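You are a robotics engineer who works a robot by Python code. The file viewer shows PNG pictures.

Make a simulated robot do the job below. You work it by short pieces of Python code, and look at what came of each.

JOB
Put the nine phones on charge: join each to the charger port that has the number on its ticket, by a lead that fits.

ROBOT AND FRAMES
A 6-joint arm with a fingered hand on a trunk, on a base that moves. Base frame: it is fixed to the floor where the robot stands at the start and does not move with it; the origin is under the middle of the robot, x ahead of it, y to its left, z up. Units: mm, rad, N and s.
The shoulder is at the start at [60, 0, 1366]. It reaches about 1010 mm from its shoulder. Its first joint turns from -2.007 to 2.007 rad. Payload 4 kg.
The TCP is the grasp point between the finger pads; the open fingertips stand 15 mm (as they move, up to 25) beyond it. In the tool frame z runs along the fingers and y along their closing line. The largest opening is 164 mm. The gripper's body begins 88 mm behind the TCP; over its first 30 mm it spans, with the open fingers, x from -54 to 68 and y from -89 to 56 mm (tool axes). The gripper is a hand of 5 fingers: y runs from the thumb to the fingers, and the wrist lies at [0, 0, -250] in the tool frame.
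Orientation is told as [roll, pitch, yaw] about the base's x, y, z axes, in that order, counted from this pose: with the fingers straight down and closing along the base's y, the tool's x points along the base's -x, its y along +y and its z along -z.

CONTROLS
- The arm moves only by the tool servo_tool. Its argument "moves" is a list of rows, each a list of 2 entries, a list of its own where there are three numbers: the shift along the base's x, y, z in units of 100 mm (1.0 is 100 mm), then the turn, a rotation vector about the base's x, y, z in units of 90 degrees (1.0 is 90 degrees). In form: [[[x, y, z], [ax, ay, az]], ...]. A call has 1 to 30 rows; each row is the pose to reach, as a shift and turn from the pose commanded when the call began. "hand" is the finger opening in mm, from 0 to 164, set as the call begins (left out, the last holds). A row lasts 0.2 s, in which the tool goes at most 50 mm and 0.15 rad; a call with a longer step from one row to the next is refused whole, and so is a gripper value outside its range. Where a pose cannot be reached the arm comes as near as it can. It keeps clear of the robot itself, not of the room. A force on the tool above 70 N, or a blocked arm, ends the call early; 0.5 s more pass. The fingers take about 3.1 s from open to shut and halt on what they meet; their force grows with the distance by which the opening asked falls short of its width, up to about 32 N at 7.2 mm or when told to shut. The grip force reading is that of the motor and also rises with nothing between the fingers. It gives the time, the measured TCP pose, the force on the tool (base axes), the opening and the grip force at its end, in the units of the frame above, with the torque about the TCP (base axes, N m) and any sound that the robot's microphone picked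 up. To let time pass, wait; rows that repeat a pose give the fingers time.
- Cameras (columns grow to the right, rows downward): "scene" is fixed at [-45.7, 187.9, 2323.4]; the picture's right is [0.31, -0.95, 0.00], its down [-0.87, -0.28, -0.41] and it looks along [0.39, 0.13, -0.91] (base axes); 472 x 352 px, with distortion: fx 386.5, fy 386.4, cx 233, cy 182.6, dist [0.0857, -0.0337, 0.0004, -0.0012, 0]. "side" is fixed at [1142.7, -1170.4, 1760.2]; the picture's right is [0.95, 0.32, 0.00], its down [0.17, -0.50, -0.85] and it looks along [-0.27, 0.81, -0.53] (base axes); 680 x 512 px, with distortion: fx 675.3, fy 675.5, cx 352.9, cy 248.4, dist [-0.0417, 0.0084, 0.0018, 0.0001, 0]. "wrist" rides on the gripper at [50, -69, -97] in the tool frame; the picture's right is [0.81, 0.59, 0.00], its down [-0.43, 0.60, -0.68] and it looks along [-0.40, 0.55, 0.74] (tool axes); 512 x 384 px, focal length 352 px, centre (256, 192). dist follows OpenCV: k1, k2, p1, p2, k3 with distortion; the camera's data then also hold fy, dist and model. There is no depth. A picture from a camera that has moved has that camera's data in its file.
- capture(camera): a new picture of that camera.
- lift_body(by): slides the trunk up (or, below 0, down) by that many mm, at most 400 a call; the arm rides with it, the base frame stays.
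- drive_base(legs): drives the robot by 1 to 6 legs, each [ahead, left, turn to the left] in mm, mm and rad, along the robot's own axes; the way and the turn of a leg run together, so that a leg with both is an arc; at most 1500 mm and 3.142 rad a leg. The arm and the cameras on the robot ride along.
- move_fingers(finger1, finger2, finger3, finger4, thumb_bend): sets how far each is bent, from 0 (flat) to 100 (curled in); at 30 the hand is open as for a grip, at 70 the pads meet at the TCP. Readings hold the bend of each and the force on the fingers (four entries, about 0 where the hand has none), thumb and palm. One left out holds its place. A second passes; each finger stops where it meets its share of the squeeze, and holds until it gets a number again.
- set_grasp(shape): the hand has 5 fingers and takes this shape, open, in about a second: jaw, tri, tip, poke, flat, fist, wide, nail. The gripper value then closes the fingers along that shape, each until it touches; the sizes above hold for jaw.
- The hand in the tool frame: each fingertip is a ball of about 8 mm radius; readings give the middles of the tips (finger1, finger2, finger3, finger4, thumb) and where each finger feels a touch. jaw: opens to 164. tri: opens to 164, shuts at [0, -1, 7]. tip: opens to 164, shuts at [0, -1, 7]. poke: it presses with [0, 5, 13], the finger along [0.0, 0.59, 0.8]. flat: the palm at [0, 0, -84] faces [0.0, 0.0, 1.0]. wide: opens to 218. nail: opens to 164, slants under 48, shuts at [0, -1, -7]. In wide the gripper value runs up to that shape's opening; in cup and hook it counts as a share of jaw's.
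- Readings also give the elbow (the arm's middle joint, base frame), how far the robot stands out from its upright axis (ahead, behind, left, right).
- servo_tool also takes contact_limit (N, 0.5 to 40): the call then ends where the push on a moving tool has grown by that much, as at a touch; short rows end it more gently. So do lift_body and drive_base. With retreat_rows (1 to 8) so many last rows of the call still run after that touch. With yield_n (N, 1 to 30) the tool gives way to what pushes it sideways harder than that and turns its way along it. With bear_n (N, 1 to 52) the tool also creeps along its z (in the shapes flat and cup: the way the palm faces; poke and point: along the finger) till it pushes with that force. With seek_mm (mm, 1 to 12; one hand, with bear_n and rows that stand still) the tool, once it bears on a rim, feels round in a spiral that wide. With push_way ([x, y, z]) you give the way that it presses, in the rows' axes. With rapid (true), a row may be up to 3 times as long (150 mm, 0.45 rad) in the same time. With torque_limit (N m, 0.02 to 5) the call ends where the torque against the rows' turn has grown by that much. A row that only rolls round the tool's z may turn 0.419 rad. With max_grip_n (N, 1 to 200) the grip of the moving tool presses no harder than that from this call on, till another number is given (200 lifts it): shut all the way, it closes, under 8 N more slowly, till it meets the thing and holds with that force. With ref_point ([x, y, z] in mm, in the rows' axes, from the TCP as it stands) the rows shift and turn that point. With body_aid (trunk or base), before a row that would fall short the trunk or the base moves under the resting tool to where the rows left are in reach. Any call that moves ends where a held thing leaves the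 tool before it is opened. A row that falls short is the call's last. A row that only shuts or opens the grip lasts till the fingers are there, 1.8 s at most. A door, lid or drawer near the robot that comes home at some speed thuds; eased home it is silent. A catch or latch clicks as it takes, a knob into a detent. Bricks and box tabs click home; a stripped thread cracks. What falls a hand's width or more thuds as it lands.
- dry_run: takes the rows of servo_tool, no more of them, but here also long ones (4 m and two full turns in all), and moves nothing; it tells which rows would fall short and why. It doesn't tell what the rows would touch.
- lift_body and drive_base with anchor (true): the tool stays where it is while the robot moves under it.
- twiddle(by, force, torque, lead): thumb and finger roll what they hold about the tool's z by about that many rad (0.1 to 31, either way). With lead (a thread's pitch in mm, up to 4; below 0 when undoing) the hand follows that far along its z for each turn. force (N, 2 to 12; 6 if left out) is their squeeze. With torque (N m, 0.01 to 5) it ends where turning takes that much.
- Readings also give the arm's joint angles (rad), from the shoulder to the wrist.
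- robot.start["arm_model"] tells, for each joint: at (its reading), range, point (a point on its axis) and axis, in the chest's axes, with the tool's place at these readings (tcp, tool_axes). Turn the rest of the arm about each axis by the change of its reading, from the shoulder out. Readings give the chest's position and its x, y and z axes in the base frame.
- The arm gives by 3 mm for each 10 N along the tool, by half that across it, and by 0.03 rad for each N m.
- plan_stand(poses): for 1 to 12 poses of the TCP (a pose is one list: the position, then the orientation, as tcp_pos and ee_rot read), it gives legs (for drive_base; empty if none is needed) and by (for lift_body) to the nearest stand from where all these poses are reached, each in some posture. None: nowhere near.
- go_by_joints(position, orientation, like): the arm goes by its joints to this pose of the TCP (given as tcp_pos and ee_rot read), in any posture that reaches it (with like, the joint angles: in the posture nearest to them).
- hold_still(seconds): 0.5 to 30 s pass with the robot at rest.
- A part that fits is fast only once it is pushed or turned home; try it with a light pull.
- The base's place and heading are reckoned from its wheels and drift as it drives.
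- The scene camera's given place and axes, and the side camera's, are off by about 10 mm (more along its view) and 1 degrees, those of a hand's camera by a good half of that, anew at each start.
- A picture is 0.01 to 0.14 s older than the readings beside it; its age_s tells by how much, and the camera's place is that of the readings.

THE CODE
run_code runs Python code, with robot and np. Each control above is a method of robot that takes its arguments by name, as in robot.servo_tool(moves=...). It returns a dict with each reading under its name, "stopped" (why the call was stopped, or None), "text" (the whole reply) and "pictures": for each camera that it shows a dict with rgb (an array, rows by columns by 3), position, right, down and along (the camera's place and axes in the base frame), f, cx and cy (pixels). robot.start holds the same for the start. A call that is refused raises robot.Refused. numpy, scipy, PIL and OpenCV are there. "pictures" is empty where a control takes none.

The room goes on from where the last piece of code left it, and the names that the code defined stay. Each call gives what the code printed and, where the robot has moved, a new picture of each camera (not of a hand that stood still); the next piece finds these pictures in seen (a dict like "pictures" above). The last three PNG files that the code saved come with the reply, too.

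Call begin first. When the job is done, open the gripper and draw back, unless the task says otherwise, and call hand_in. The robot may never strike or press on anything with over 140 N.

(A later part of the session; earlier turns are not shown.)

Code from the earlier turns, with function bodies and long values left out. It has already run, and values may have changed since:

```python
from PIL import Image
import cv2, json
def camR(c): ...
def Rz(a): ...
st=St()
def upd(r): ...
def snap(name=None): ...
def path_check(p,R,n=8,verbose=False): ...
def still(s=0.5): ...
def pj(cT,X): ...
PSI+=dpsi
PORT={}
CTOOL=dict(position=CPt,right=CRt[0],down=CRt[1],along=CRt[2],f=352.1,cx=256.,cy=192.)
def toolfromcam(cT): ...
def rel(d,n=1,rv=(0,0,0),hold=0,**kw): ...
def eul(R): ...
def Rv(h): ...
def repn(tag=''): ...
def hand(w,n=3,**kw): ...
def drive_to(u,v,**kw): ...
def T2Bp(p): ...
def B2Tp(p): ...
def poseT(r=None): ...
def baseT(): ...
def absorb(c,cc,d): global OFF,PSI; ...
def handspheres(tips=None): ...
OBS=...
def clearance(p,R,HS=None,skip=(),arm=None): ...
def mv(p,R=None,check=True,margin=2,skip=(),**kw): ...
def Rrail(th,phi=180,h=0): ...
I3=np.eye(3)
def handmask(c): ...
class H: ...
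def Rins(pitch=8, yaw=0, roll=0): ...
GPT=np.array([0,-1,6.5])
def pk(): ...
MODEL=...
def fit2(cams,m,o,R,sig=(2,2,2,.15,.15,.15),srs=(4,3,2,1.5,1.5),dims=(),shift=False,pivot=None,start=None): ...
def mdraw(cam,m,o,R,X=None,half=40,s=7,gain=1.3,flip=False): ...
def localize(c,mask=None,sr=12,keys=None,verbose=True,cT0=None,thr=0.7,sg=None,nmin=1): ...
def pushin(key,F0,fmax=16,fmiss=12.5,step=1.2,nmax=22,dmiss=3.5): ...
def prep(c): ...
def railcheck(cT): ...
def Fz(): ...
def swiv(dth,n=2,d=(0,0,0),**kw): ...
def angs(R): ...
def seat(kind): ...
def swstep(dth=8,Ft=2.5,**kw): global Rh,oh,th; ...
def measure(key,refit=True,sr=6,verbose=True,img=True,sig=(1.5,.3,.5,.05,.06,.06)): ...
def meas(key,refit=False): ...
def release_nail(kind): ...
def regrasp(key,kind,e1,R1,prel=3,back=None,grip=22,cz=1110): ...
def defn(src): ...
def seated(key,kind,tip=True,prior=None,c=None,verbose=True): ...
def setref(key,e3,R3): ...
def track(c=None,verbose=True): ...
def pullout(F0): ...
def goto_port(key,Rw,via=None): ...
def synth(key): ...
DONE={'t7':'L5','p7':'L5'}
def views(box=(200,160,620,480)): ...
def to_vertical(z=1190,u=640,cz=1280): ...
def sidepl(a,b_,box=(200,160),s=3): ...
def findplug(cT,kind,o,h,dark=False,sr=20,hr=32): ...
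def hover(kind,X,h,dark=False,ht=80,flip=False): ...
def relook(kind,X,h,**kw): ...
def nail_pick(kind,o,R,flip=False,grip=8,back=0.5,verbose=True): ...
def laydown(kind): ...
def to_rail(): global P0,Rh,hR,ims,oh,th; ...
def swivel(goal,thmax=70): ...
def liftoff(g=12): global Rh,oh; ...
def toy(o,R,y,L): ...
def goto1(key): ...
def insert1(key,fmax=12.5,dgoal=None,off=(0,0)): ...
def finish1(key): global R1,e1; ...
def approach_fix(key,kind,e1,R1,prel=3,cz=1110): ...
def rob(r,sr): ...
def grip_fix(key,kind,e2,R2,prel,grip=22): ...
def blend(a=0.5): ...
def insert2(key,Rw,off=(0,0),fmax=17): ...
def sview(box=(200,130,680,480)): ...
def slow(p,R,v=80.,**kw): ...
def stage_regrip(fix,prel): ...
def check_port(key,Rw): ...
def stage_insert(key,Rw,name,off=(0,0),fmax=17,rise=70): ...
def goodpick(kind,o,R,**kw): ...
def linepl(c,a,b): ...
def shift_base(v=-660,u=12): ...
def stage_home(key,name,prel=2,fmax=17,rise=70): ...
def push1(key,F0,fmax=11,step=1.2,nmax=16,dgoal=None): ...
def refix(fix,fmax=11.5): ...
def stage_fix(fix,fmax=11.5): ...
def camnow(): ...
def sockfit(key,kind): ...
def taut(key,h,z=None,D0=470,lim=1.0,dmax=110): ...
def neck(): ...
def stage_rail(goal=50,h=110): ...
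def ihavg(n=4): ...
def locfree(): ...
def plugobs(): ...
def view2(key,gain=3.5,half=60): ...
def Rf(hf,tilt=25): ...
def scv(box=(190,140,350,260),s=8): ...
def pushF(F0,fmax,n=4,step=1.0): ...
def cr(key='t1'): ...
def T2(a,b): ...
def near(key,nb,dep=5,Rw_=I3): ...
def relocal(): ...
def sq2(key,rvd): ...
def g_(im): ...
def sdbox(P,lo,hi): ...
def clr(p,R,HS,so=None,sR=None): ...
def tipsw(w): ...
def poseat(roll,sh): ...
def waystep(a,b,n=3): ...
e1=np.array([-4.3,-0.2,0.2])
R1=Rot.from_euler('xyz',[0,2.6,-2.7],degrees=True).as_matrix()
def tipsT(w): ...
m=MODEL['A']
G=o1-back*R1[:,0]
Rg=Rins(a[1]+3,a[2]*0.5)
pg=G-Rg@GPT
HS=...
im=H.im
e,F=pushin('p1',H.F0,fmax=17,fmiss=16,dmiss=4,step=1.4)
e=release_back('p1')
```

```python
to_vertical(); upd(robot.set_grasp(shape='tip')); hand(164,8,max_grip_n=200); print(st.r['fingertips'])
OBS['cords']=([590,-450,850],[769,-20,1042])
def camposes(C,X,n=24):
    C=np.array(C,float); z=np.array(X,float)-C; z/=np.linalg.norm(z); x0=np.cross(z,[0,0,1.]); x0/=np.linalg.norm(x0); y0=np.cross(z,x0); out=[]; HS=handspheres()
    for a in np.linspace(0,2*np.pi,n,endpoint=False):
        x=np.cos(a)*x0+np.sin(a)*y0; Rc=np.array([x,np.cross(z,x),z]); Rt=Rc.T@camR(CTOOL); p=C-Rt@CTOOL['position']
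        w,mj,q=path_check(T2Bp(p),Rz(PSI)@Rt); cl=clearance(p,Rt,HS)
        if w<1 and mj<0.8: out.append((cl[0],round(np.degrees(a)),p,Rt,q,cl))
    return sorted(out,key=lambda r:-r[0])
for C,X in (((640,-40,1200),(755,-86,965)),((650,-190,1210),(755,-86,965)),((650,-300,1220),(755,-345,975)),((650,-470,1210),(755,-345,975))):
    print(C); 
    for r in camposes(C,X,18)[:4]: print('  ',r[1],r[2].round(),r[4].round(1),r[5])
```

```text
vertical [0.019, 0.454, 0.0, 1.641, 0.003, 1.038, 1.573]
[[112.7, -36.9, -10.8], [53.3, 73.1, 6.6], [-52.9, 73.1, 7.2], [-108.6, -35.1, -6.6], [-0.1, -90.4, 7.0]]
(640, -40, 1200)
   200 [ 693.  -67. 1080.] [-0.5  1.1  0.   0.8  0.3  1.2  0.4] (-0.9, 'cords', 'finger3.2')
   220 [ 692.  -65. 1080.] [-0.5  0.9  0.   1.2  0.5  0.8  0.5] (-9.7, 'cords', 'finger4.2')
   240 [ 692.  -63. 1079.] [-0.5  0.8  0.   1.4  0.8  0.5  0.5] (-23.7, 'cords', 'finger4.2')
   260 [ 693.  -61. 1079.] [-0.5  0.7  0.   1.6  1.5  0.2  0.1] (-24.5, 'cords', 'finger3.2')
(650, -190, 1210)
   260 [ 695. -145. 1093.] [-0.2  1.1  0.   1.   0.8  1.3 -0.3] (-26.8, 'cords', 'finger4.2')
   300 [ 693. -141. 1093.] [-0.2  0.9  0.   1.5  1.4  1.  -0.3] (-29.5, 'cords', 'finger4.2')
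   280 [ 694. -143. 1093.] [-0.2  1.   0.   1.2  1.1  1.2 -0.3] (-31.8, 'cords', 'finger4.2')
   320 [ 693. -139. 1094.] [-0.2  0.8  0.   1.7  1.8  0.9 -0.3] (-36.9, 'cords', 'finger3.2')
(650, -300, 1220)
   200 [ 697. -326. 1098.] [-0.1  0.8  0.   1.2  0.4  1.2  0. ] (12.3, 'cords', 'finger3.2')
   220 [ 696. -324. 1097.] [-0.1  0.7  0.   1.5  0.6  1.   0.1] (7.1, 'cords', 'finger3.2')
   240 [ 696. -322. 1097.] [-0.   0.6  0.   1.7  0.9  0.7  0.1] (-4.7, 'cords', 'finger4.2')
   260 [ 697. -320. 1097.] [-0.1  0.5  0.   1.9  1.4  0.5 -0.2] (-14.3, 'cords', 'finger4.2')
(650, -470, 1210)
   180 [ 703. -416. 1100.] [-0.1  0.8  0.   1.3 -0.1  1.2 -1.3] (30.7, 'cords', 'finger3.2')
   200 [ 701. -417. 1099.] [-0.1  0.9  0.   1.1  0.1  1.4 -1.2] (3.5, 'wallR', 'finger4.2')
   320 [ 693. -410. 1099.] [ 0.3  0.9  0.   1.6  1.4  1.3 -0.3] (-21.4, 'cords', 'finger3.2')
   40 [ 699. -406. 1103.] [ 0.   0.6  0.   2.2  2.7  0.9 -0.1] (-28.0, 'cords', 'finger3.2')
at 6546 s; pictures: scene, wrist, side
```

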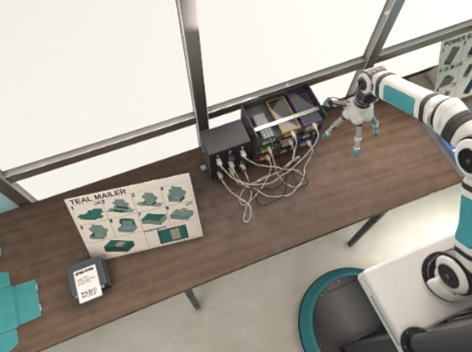

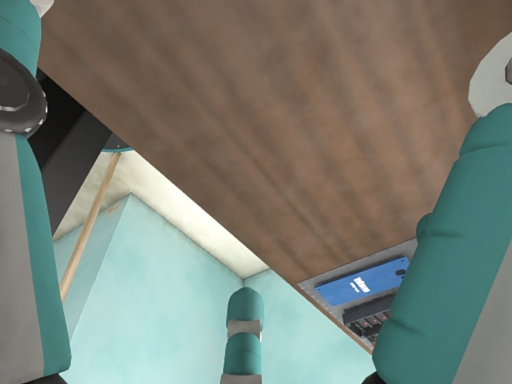

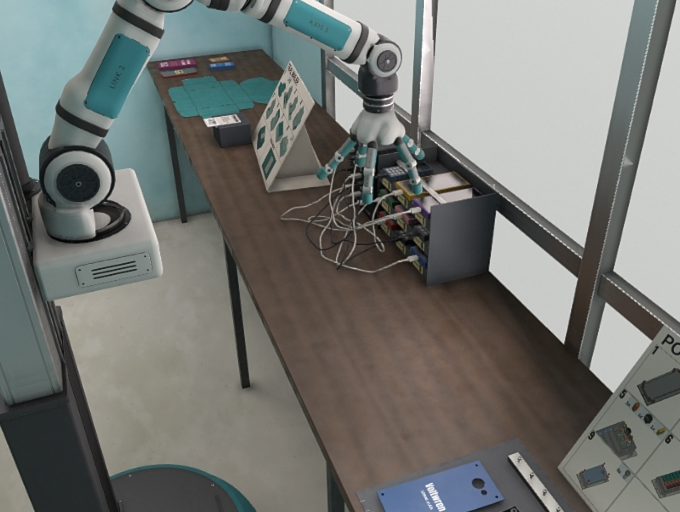

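```python
KIND={k:('A' if k[0]=='p' else ('B' if k[1] in '246' else 'C')) for k in DONE}; DARK={k:DONE[k] in('L6','L8','L9') for k in DONE}
VS=[]
for p_,h_ in (((700,-400,1105),126),((700,-290,1105),126),((700,-130,1105),145),((700,-70,1105),105)):
    mv(p_,Rv(h_)); still(0.8); c=snap(); hm=handmask(c); cc,d=localize(c,mask=hm,sr=12); 
    if cc is not None: c2,_=localize(c,mask=hm,sr=3,cT0=cc,verbose=False); cc=c2 or cc
    VS.append((c,cc))
def ov(c,box=(60,0,470,300),s=2.4,g=1.6):
    im=c['rgb'][box[1]:box[3],box[0]:box[2]][::-1,::-1]; im=cv2.resize(im,None,fx=s,fy=s,interpolation=cv2.INTER_CUBIC); return (255*(im/255.)**(1/g)).astype(np.uint8)
Image.fromarray(np.hstack([ov(VS[0][0]),ov(VS[1][0])])).save('v1.png'); Image.fromarray(np.hstack([ov(VS[2][0]),ov(VS[3][0])])).save('v2.png')
```

```text
loc ['td8', 'td3', 'td9', 'td7', 'td2'] rms 0.05 d [-1.33 -0.79 -0.43] [-0.02  0.03  0.05]
  loc ['td6', 'td3', 'td7', 'pd9'] rms 0.04 d [ 0.48 -1.81 -0.54] [-0.01  0.01  0.15]
  loc ['pd1', 'pd2', 'pd3', 'pd4', 'pd5', 'pd7'] rms 0.15 d [ 0.16 -1.84 -0.16] [ 0.05  0.06 -0.11]
Traceback (most recent call last):
  File "code555", line 4, in <module>
    mv(p_,Rv(h_)); still(0.8); c=snap(); hm=handmask(c); cc,d=localize(c,mask=hm,sr=12);
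    ~~^^^^^^^^^^^
  File "code80", line 37, in mv
    if w>1.5 or mj>0.8: raise RuntimeError(f'unreachable {w:.1f} {mj:.2f} {q}')
                        ^^^^^^^^^^^^^^^^^^^^^^^^^^^^^^^^^^^^^^^^^^^^^^^^^^^^^^^
RuntimeError: unreachable 2.6 0.10 [-0.57  1.19  0.    0.53  0.    1.41  0.33]
at 6555 s; pictures: scene, wrist, side
```

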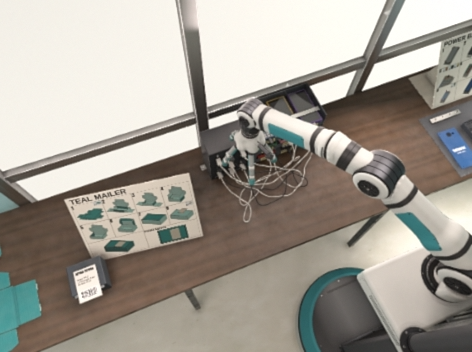

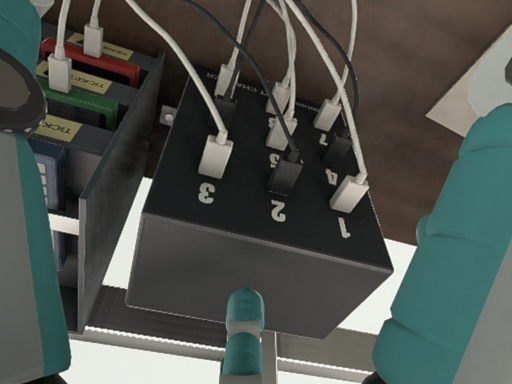

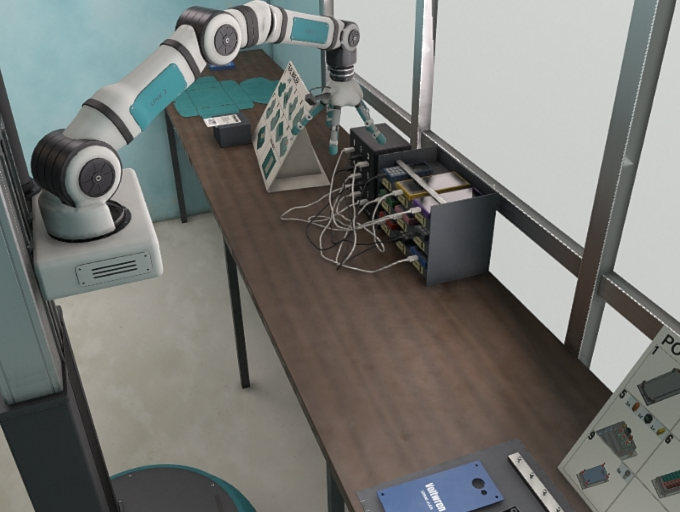

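```python
def ov(c,box=(60,0,470,300),s=2.4,g=1.6):
    im=c['rgb'][box[1]:box[3],box[0]:box[2]][::-1,::-1]; im=cv2.resize(im,None,fx=s,fy=s,interpolation=cv2.INTER_CUBIC); return (255*(im/255.)**(1/g)).astype(np.uint8)
def fitall(cc,keys,half=22,s=8):
    cT=prep(dict(cc)); ims=[]; res={}
    for key in keys:
        uv=pj(cT,PORT[key]-[12,0,0])
        if not(20<uv[0]<492 and 8<uv[1]<376): continue
        m=MODEL[KIND[key]]|{'nonose':1}
        o,R,_,info=max((fit2([cT],m,PORT[key],I3,sig=(3,.3,.3,.04,.05,.05),pivot=[0,0,0],start=[du,0,0,0,0,0],srs=(3,2,1.5,1.5)) for du in(1,-1,-3,-5)),key=lambda r:r[3]['score'])
        res[key]=(round(float(o[0]-769),1),info['score']); im=mdraw(cT,m,o,R,X=PORT[key]-[10,0,0],half=half,s=s,gain=2.6 if DARK[key] else 1.4,flip=True).copy()
        cv2.putText(im,f'{key} {res[key][0]} s{res[key][1]:.0f}',(5,22),cv2.FONT_HERSHEY_SIMPLEX,0.8,(255,255,0),2); ims.append(im)
    print(res); 
    while len(ims)%5: ims.append(ims[0]*0)
    return np.vstack([np.hstack(ims[i:i+5]) for i in range(0,len(ims),5)])
TK=['t6','t8','t1','t3','t9','t4','t7','t2','t5']; PK=['p%d'%i for i in range(1,10)]
Image.fromarray(np.hstack([ov(VS[0][0]),ov(VS[1][0])])).save('v1.png'); Image.fromarray(fitall(VS[0][1],TK)).save('v2.png'); Image.fromarray(fitall(VS[2][1],PK)).save('v3.png'); _=fitall(VS[1][1],TK+PK)
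```

```text
{'t6': (0.2, -0.0), 't8': (0.8, 56.6), 't1': (1.3, 51.3), 't3': (0.7, 56.4), 't9': (0.8, 46.5), 't4': (2.8, 29.1), 't7': (0.7, 57.0), 't2': (2.5, 30.0), 't5': (1.0, 29.3)}
{'p1': (0.4, 56.2), 'p2': (-0.9, 50.4), 'p3': (0.4, 54.7), 'p4': (0.8, 36.1), 'p5': (0.4, 52.2), 'p6': (0.2, 32.5), 'p7': (0.4, 56.8), 'p8': (0.3, 39.7), 'p9': (-2.0, 50.1)}
{'t6': (1.2, 46.6), 't8': (1.3, 57.9), 't3': (0.8, 43.6), 't9': (1.1, 49.4), 't4': (0.5, 40.0), 't7': (0.6, 43.0), 't2': (1.0, 29.6), 't5': (1.6, 55.6), 'p3': (0.0, -0.0), 'p6': (-0.1, 28.9), 'p8': (0.1, 15.4), 'p9': (0.1, 51.8)}
at 6555 s; pictures: v1.png, v2.png, v3.png
```

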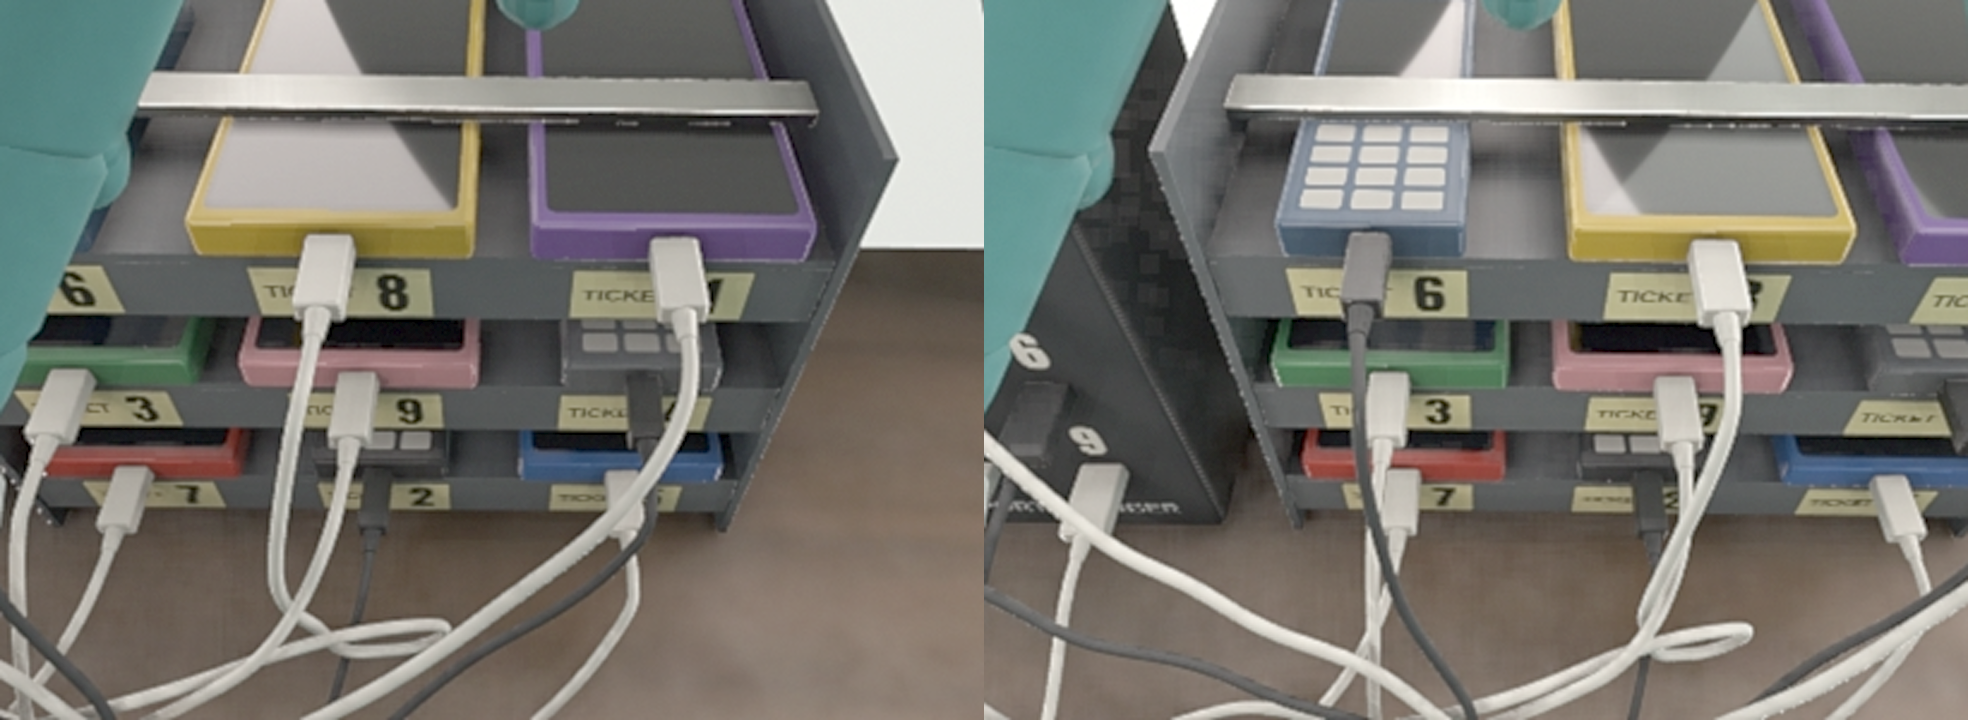

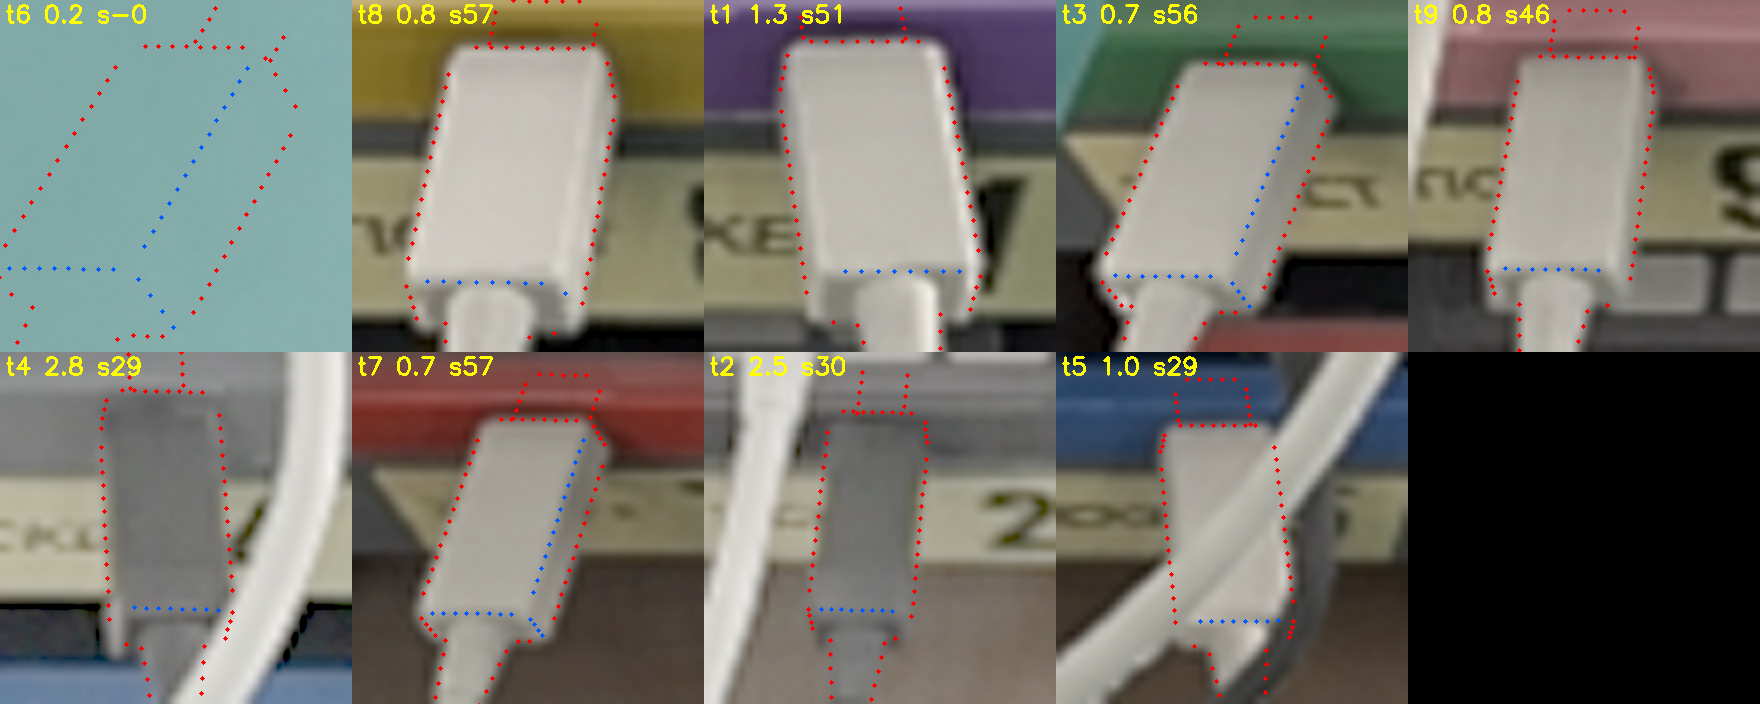

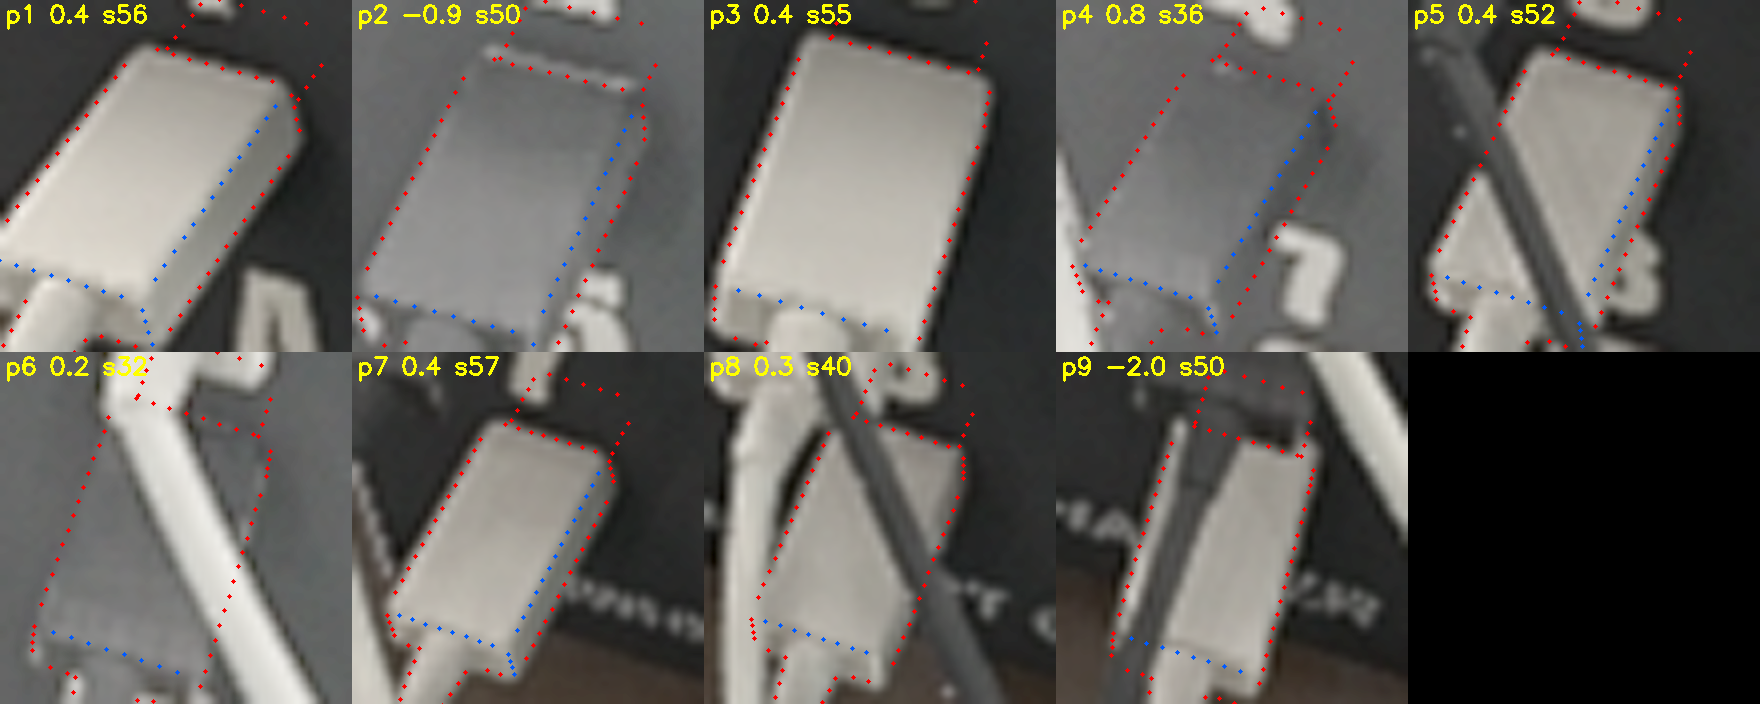

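```python
mv([640,-330,1160],Rv(70)); hand(52,8); mv([640,-400,1160],Rv(0)); mv([660,-380,1150],Rrail(60,0)); del OBS['cords']; H.kind='A'; H.dark=True; H.d=None
e1=np.array([-0.9,0,0]); R1=I3.copy(); m=MODEL['A']; G=PORT['p2']+e1-(m['L']-9)*R1[:,0]; Rg=Rins(3,0); pg=G-Rg@GPT; HS=handspheres()
for d_ in ([-12,0,75],[-7,0,50],[-5,0,38],[-3,0,26],[-1.5,0,13],[0,0,0]): print('  ',d_,clearance(pg+d_,Rg,HS,skip=('plug_p2',)))
print(path_check(T2Bp(pg),Rz(PSI)@Rg))
```

```text
Traceback (most recent call last):
  File "code557", line 1, in <module>
    mv([640,-330,1160],Rv(70)); hand(52,8); mv([640,-400,1160],Rv(0)); mv([660,-380,1150],Rrail(60,0)); del OBS['cords']; H.kind='A'; H.dark=True; H.d=None
                                                                       ~~^^^^^^^^^^^^^^^^^^^^^^^^^^^^^
  File "code80", line 37, in mv
    if w>1.5 or mj>0.8: raise RuntimeError(f'unreachable {w:.1f} {mj:.2f} {q}')
                        ^^^^^^^^^^^^^^^^^^^^^^^^^^^^^^^^^^^^^^^^^^^^^^^^^^^^^^^
RuntimeError: unreachable 90.9 0.50 [-0.21  0.21  0.    2.12 -1.3   0.13  3.  ]
at 6564 s; pictures: scene, wrist, side
```

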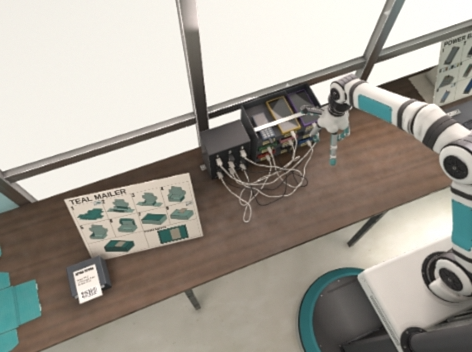

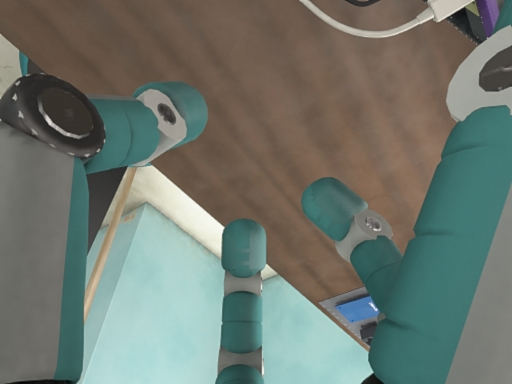

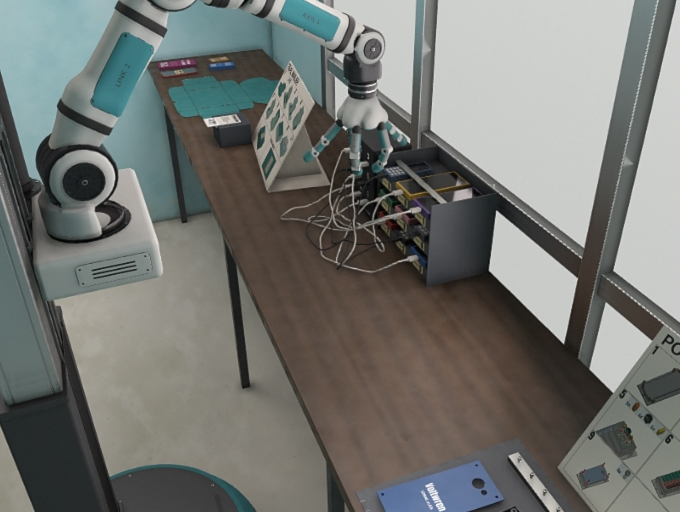

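```python
vb=B2Tp(st.r['chest position'])[1]; mv([640,vb,1160],Rv(0)); mv([640,vb,1190],Rrail(72,0)); mv([680,-300,1160],Rrail(62,0)); print(st.r['joint angles']); del OBS['cords']; H.kind='A'; H.dark=True; H.d=None
e1=np.array([-0.9,0,0]); R1=I3.copy(); m=MODEL['A']; G=PORT['p2']+e1-(m['L']-9)*R1[:,0]; Rg=Rins(3,0); pg=G-Rg@GPT; HS=handspheres()
for d_ in ([-12,0,75],[-7,0,50],[-5,0,38],[-3,0,26],[-1.5,0,13],[0,0,0]): print('  ',d_,clearance(pg+d_,Rg,HS,skip=('plug_p2',)))
```

```text
[-0.442, 0.379, 0.0, 2.175, 0.778, -0.595, 1.115]
   [-12, 0, 75] (25.2, 'charger', 'finger3.2')
   [-7, 0, 50] (6.3, 'plug_p3', 'finger2.1')
   [-5, 0, 38] (4.3, 'plug_p3', 'finger2.1')
   [-3, 0, 26] (6.5, 'plug_p1', 'finger3.1')
   [-1.5, 0, 13] (10.1, 'charger', 'thumb_bend.2')
   [0, 0, 0] (7.2, 'plug_p6', 'finger2.1')
at 6570 s; pictures: scene, wrist, side
```

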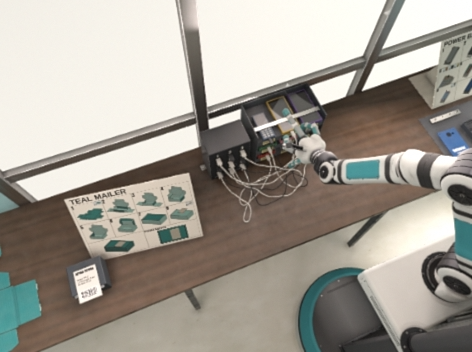

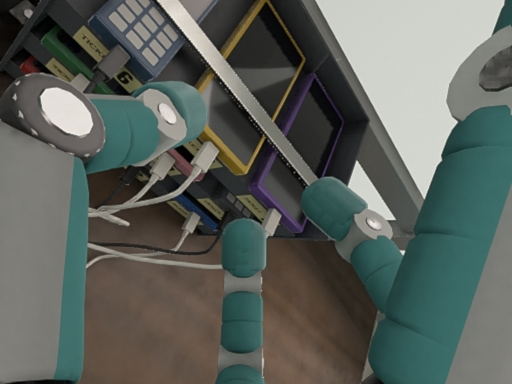

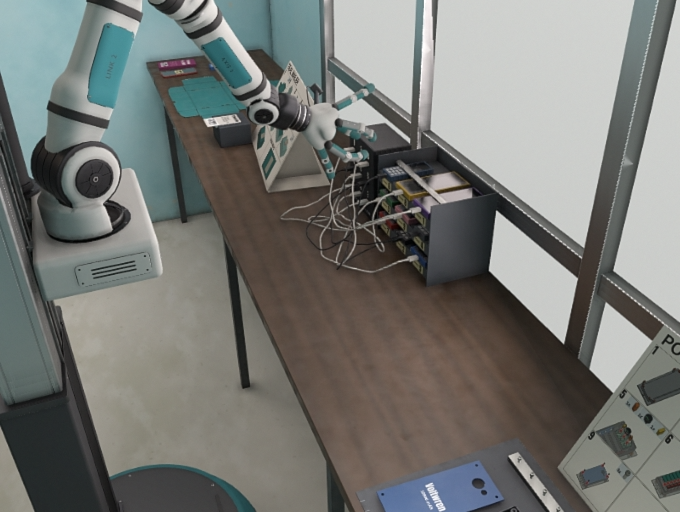

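```python
def clr3(p,R,HS):
    S_,nm=HS; P=p+S_[:,:3]@R.T; out=[]
    for k in ('p1','p2','p3','p4','p5','p6'):
        Q=P-PORT[k]; d=np.minimum(sdbox(Q,[-28,-8.1,-3.75],[0,8.1,3.75]),sdbox(Q,[-38,-3,-3],[-28,3,3]))
        d=np.minimum(d,np.min([np.linalg.norm(Q-np.array([-38,0,0])-t*np.array([-.55,-.1,-.83]),axis=1)-2 for t in range(0,60,4)],0))-S_[:,3]; out.append(f'{k} {d.min():.0f}')
    return out
for w in (44,40):
    HS=handspheres(tipsT(w)); print(w)
    for d_ in ([-12,0,75],[-8,0,50],[-5,0,38],[-3,0,26],[-2,0,13],[0,0,0],[-20,0,50],[-20,0,35],[-20,0,22],[-10,0,15]): print('  ',d_,clr3(pg+d_,Rg,HS))
```

```text
44
   [-12, 0, 75] ['p1 34', 'p2 35', 'p3 34', 'p4 84', 'p5 86', 'p6 84']
   [-8, 0, 50] ['p1 16', 'p2 15', 'p3 16', 'p4 60', 'p5 62', 'p6 60']
   [-5, 0, 38] ['p1 12', 'p2 5', 'p3 12', 'p4 48', 'p5 50', 'p6 48']
   [-3, 0, 26] ['p1 8', 'p2 1', 'p3 11', 'p4 37', 'p5 39', 'p6 37']
   [-2, 0, 13] ['p1 4', 'p2 4', 'p3 11', 'p4 26', 'p5 27', 'p6 26']
   [0, 0, 0] ['p1 -1', 'p2 15', 'p3 10', 'p4 16', 'p5 16', 'p6 16']
   [-20, 0, 50] ['p1 22', 'p2 19', 'p3 22', 'p4 64', 'p5 65', 'p6 64']
   [-20, 0, 35] ['p1 17', 'p2 8', 'p3 19', 'p4 50', 'p5 51', 'p6 50']
   [-20, 0, 22] ['p1 12', 'p2 7', 'p3 17', 'p4 40', 'p5 40', 'p6 40']
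   [-10, 0, 15] ['p1 7', 'p2 3', 'p3 13', 'p4 30', 'p5 32', 'p6 30']
40
   [-12, 0, 75] ['p1 36', 'p2 36', 'p3 36', 'p4 86', 'p5 87', 'p6 86']
   [-8, 0, 50] ['p1 17', 'p2 15', 'p3 17', 'p4 61', 'p5 63', 'p6 61']
   [-5, 0, 38] ['p1 13', 'p2 5', 'p3 13', 'p4 50', 'p5 51', 'p6 50']
   [-3, 0, 26] ['p1 10', 'p2 0', 'p3 12', 'p4 39', 'p5 40', 'p6 39']
   [-2, 0, 13] ['p1 5', 'p2 2', 'p3 12', 'p4 28', 'p5 28', 'p6 28']
   [0, 0, 0] ['p1 1', 'p2 13', 'p3 11', 'p4 17', 'p5 17', 'p6 17']
   [-20, 0, 50] ['p1 24', 'p2 19', 'p3 24', 'p4 65', 'p5 66', 'p6 65']
   [-20, 0, 35] ['p1 18', 'p2 8', 'p3 20', 'p4 52', 'p5 52', 'p6 52']
   [-20, 0, 22] ['p1 14', 'p2 5', 'p3 18', 'p4 41', 'p5 41', 'p6 41']
   [-10, 0, 15] ['p1 8', 'p2 2', 'p3 15', 'p4 32', 'p5 32', 'p6 32']
at 6570 s; pictures: none, as the robot has not moved
```

```python
approach_first('p2','A',e1,R1,3); hand(46,3); print(H.d); mv(pg-H.d[:3]+[-20,0,45],Rg,contact_limit=3); still(0.5); print(st.r['stopped'],Fz()); e2,R2=seated('p2','A',tip=False); im0=H.sim; pt,Rt=toolfromcam(H.cT); print(pt-pg)
rel(pg+[-20,0,22]-pt,4,hold=2,contact_limit=3); still(0.5); print(st.r['stopped'],Fz()); H.e2,H.R2=seated('p2','A',tip=False); Image.fromarray(np.hstack([im0,H.sim])).save('ih.png'); repn()
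```

```text
short 4.1 0.009
[ 0.    0.   -0.19  0.    0.    0.  ]
None [-0.15  0.23 -0.25]
  seated p2 [-0.95 -0.06 -0.06] [ 1.  -1.6  2.1] 49 0.5 33.5 
[-21.08  -1.69  46.96]
None [-0.02 -0.03 -0.38]
  seated p2 [-0.88  0.01 -0.03] [-1.3 -2.1  1.8] 83 0.33 54.7 
 p [ 722.82  -83.25 1037.3 ] w 45.8 gf 0.1 ff [0.1, 0.0, 0.0, 0.1, 0.0, 0.0] F [-0.02 -0.03 -0.38] tips [18.3, 24.6, 5.7] [-18.6, 25.0, 6.9] [0.6, -31.0, 6.3] []
at 6589 s; pictures: scene, wrist, side, ih.png
```

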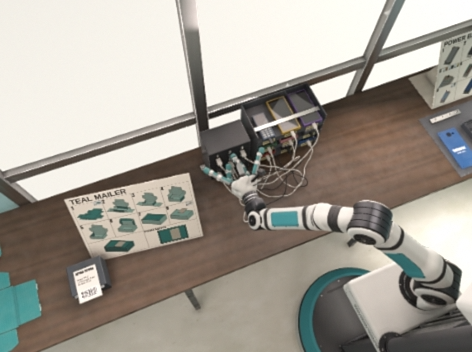

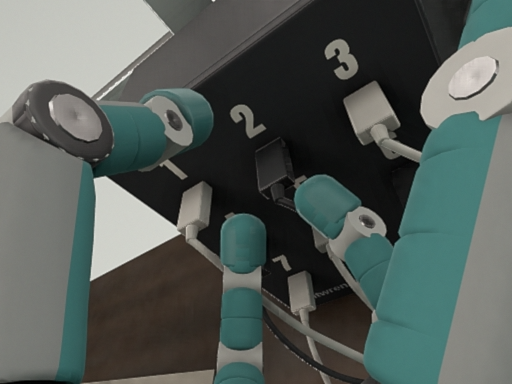

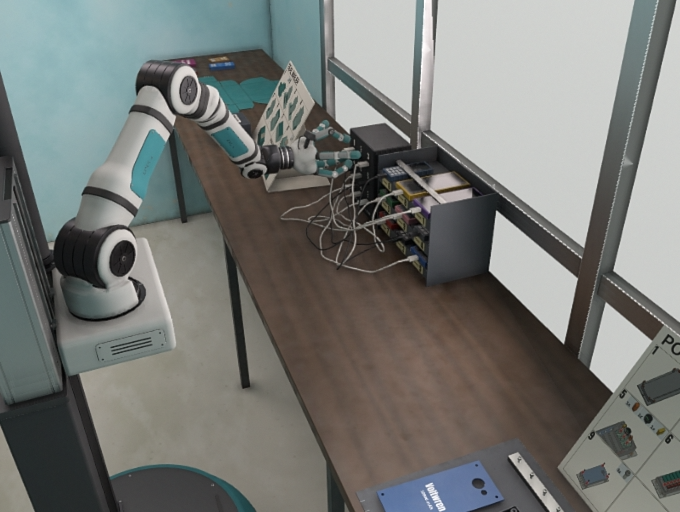

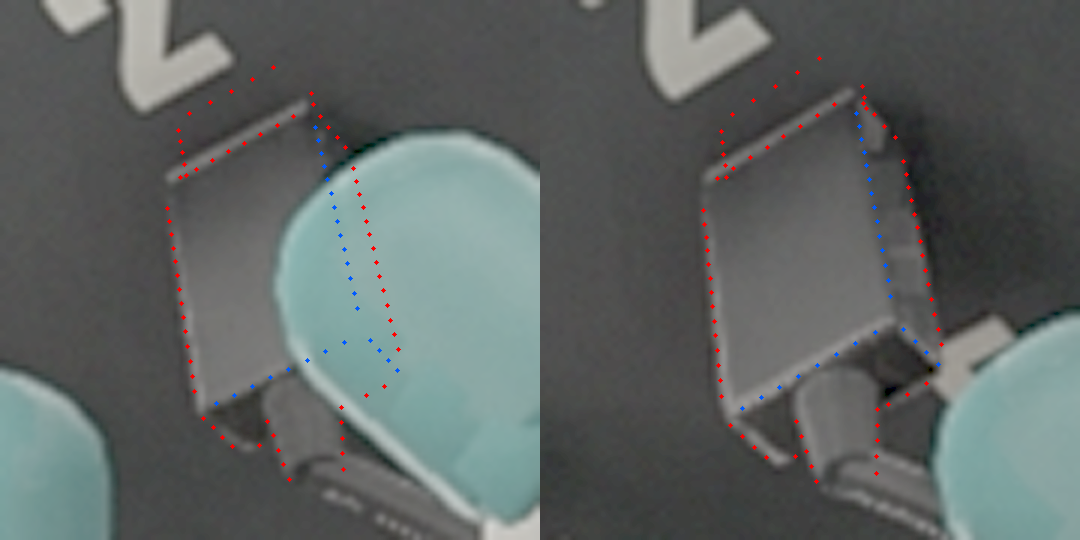

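```python
pt,Rt=toolfromcam(H.cT); rel(pg+[-9,0,9]-pt,3,hold=3,contact_limit=3,hand=38); print(st.r['stopped'],Fz()); still(0.5)
grip_fix('p2','A',H.e2,H.R2,3); im=H.im; H.F1=H.F0; H.d=None; e=meas('p2'); e=meas('p2'); print(e,eul(H.Rw))
e,F=pushin('p2',H.F0,fmax=17,fmiss=16,dmiss=4,step=1.4); track(); print(e,F); Image.fromarray(np.hstack([im,H.tim])).save('ih2.png'); e=release_back('p2'); print(e)
```

```text
None [0.3  0.02 0.08]
  seated p2 [-0.93  0.94  0.38] [-1.5 -3.4 -0.9] 80 0.45 47.7 NO LOC
  seated p2 [0.64 0.33 0.43] [-1.6 -0.9  1.3] 59 0.46 28.4 NO LOC
  grip err [-1.3  1.5 -1.5] F [-0.3  0.5 -0.1]
  gripped p [ 741.92  -84.12 1014.  ] w 4.0 gf 21.8 ff [0.1, 14.3, 15.1, 0.0, 21.3, 0.0] F [0.13 0.1  0.52] tips [5.5, 8.0, 6.8] [-6.2, 7.5, 7.0] [-0.4, -9.7, 6.4] [[4.1, 3.9, 6.6], [-3.1, 4.5, 6.7], [-0.1, -4.7, 7.2]] 
  seated p2 [-0.22 -0.12 -0.11] [-1.  -0.8  1.6] 32 0.52 15.8 
  inhand [ 0.29 -1.67 27.02] [ 0.3 -2.2 -0.1]
[8.77 0.14 0.02] [-0.   -0.78  1.58]
   push 8.9,0.4,0.2|-1.2,-0.8,-0.4  9.8,0.6,-0.1|-4.7,-0.3,-0.9  10.0,0.9,-0.4|-6.9,-1.5,-0.2  10.6,1.1,-0.5|-8.5,-1.7,-0.9  10.8,0.9,-0.2|-11.9,-1.9,-1.1  11.1,0.7,-0.4|-13.8,-0.9,-0.2  11.2,0.2,-0.3|-16.1,-0.6,0.2  11.3,0.2,-0.3|-18.0,0.5,-0.0
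  track d [-1.78  0.15 -0.34] [-0.2  1.   0.4] 18.1 ref 19.1
[11.33  0.16 -0.28] [-18.04   0.5   -0.02]
[-0.66  0.27  1.04]
  seated p2 [0.62 0.04 0.2 ] [-1.1 -1.3  0.3] 76 0.35 47.1 
None [ 0.7  0.1 -0.3] [0.0, 0.1, 0.0, 0.1, 0.0, 0.1]
[0.62 0.04 0.2 ]
at 6621 s; pictures: scene, wrist, side, ih2.png, ih.png
```

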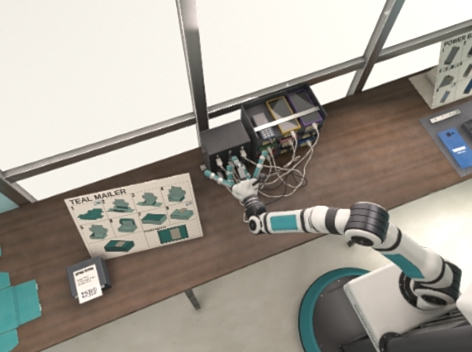

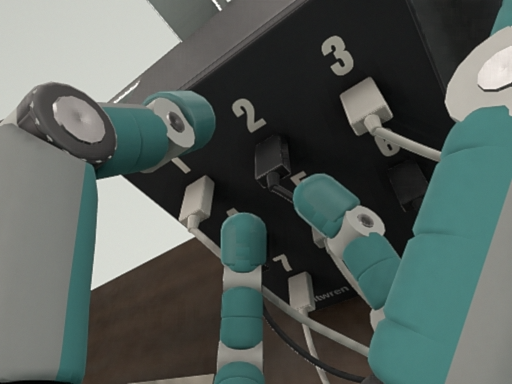

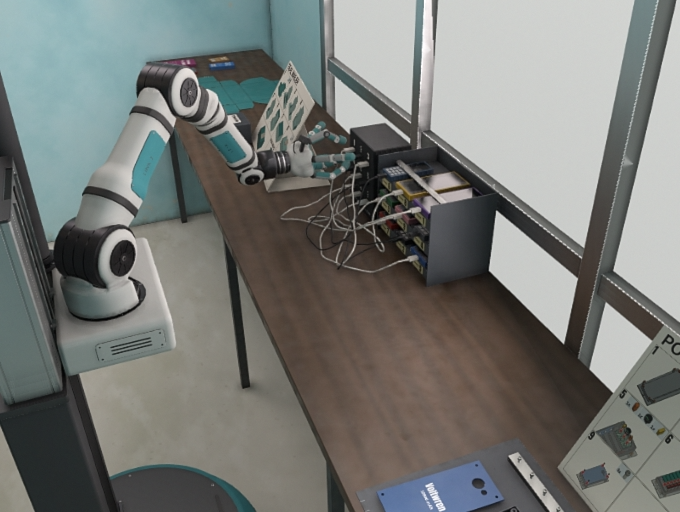

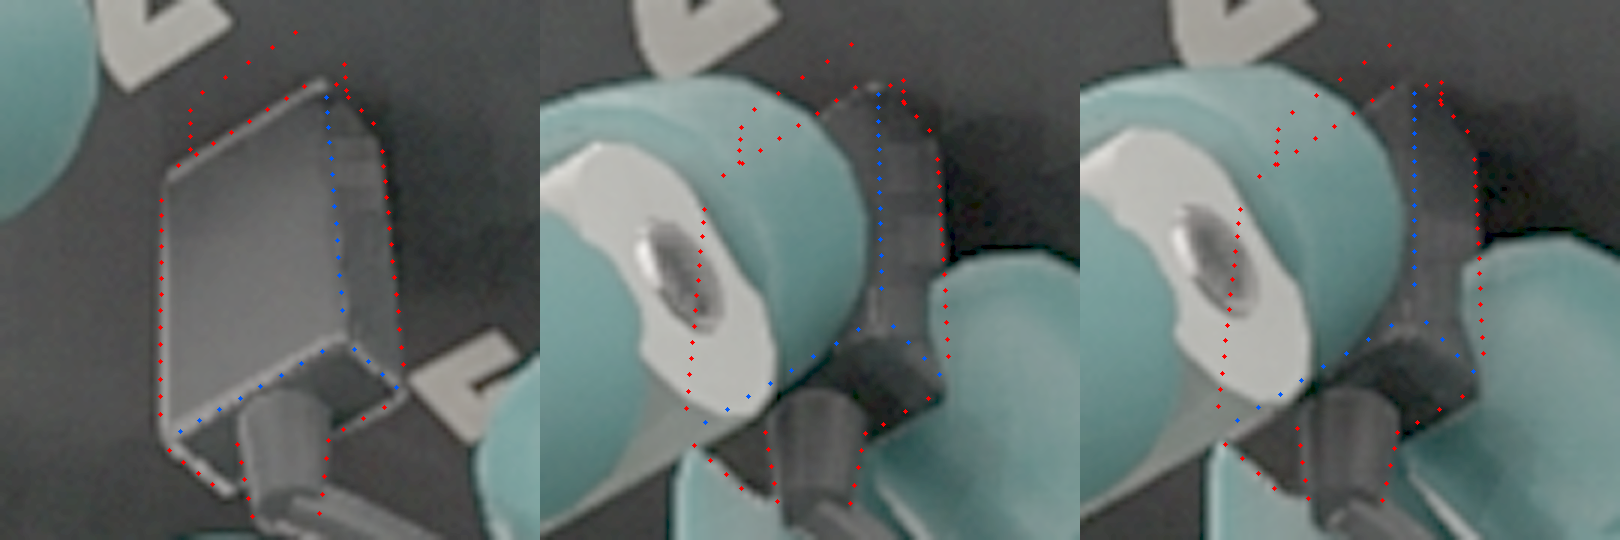

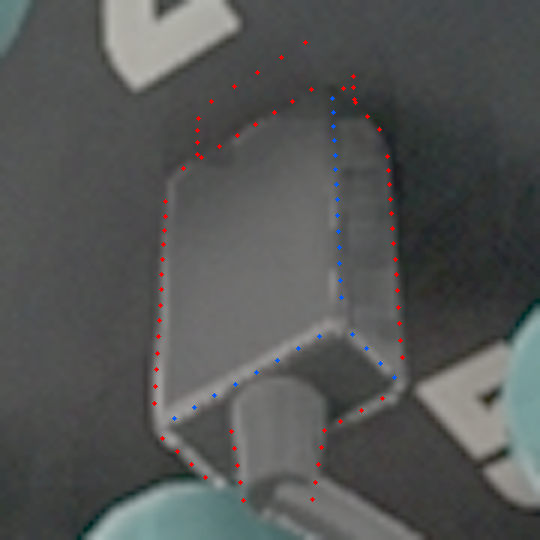

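```python
rel([-10,0,55],5,hold=1,contact_limit=4); print(st.r['stopped'],Fz()); to_vertical(); upd(robot.set_grasp(shape='tip')); hand(164,8,max_grip_n=200)
OBS['cords']=([590,-450,850],[769,-20,1042]); mv([600,-489,1190],Rv(60)); drive_to(20,-200); print(baseT(),st.r['stopped']); VS2=[]
for p_,h_ in (((690,-190,1100),160),((720,-110,1095),126),((690,-60,1100),95)):
    mv(p_,Rv(h_)); still(0.8); c=snap(); hm=handmask(c); cc,d=localize(c,mask=hm,sr=15)
    if cc is not None: absorb(c,cc,d); c2,_=localize(c,mask=hm,sr=3,cT0=cc,verbose=False); cc=c2 or cc
    VS2.append((c,cc)); Image.fromarray(fitall(cc,PK)).save(f'v{len(VS2)}.png')
```

```text
None [ 0.52 -0.15 -0.1 ]
short 5.2 0.009
vertical [0.021, 0.454, 0.0, 1.641, -0.002, 1.049, 1.576]
[  15.67 -206.53    1.13] None
  loc ['td6', 'pd1', 'pd2', 'pd3', 'pd4', 'pd5', 'pd7', 'pd8', 'pd9'] rms 0.16 d [-0.37 -1.21 -0.93] [-0.09  0.07  0.04]
{'p1': (0.2, 56.3), 'p2': (-0.1, 40.1), 'p3': (0.5, 56.1), 'p4': (0.6, 44.6), 'p5': (0.5, 52.0), 'p6': (0.4, 33.0), 'p7': (0.4, 52.8), 'p8': (0.5, 51.5), 'p9': (0.4, 47.8)}
  loc ['pd1', 'pd2', 'pd3'] rms 0.09 d [-0.55  0.63 -1.43] [-0.02  0.04 -0.02]
{'p1': (0.4, 54.8), 'p2': (0.2, 43.2), 'p3': (0.4, 51.2), 'p4': (0.2, 32.9), 'p5': (0.4, 42.9), 'p6': (0.4, 38.9), 'p7': (0.1, 49.2), 'p8': (-0.2, 41.0), 'p9': (-0.3, 34.4)}
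  loc ['td6', 'pd1', 'pd2', 'pd3', 'pd5', 'pd6', 'pd9'] rms 0.12 d [-0.67  0.51 -0.19] [0.05 0.04 0.11]
{'p1': (0.1, 55.5), 'p2': (0.2, 52.3), 'p3': (0.5, 57.9), 'p4': (-0.1, 40.4), 'p5': (0.1, 55.7), 'p6': (-0.1, 36.0), 'p7': (-2.6, 33.3), 'p8': (-0.2, 56.3), 'p9': (-0.1, 52.8)}
at 6654 s; pictures: scene, wrist, side, v1.png, v2.png, v3.png
```

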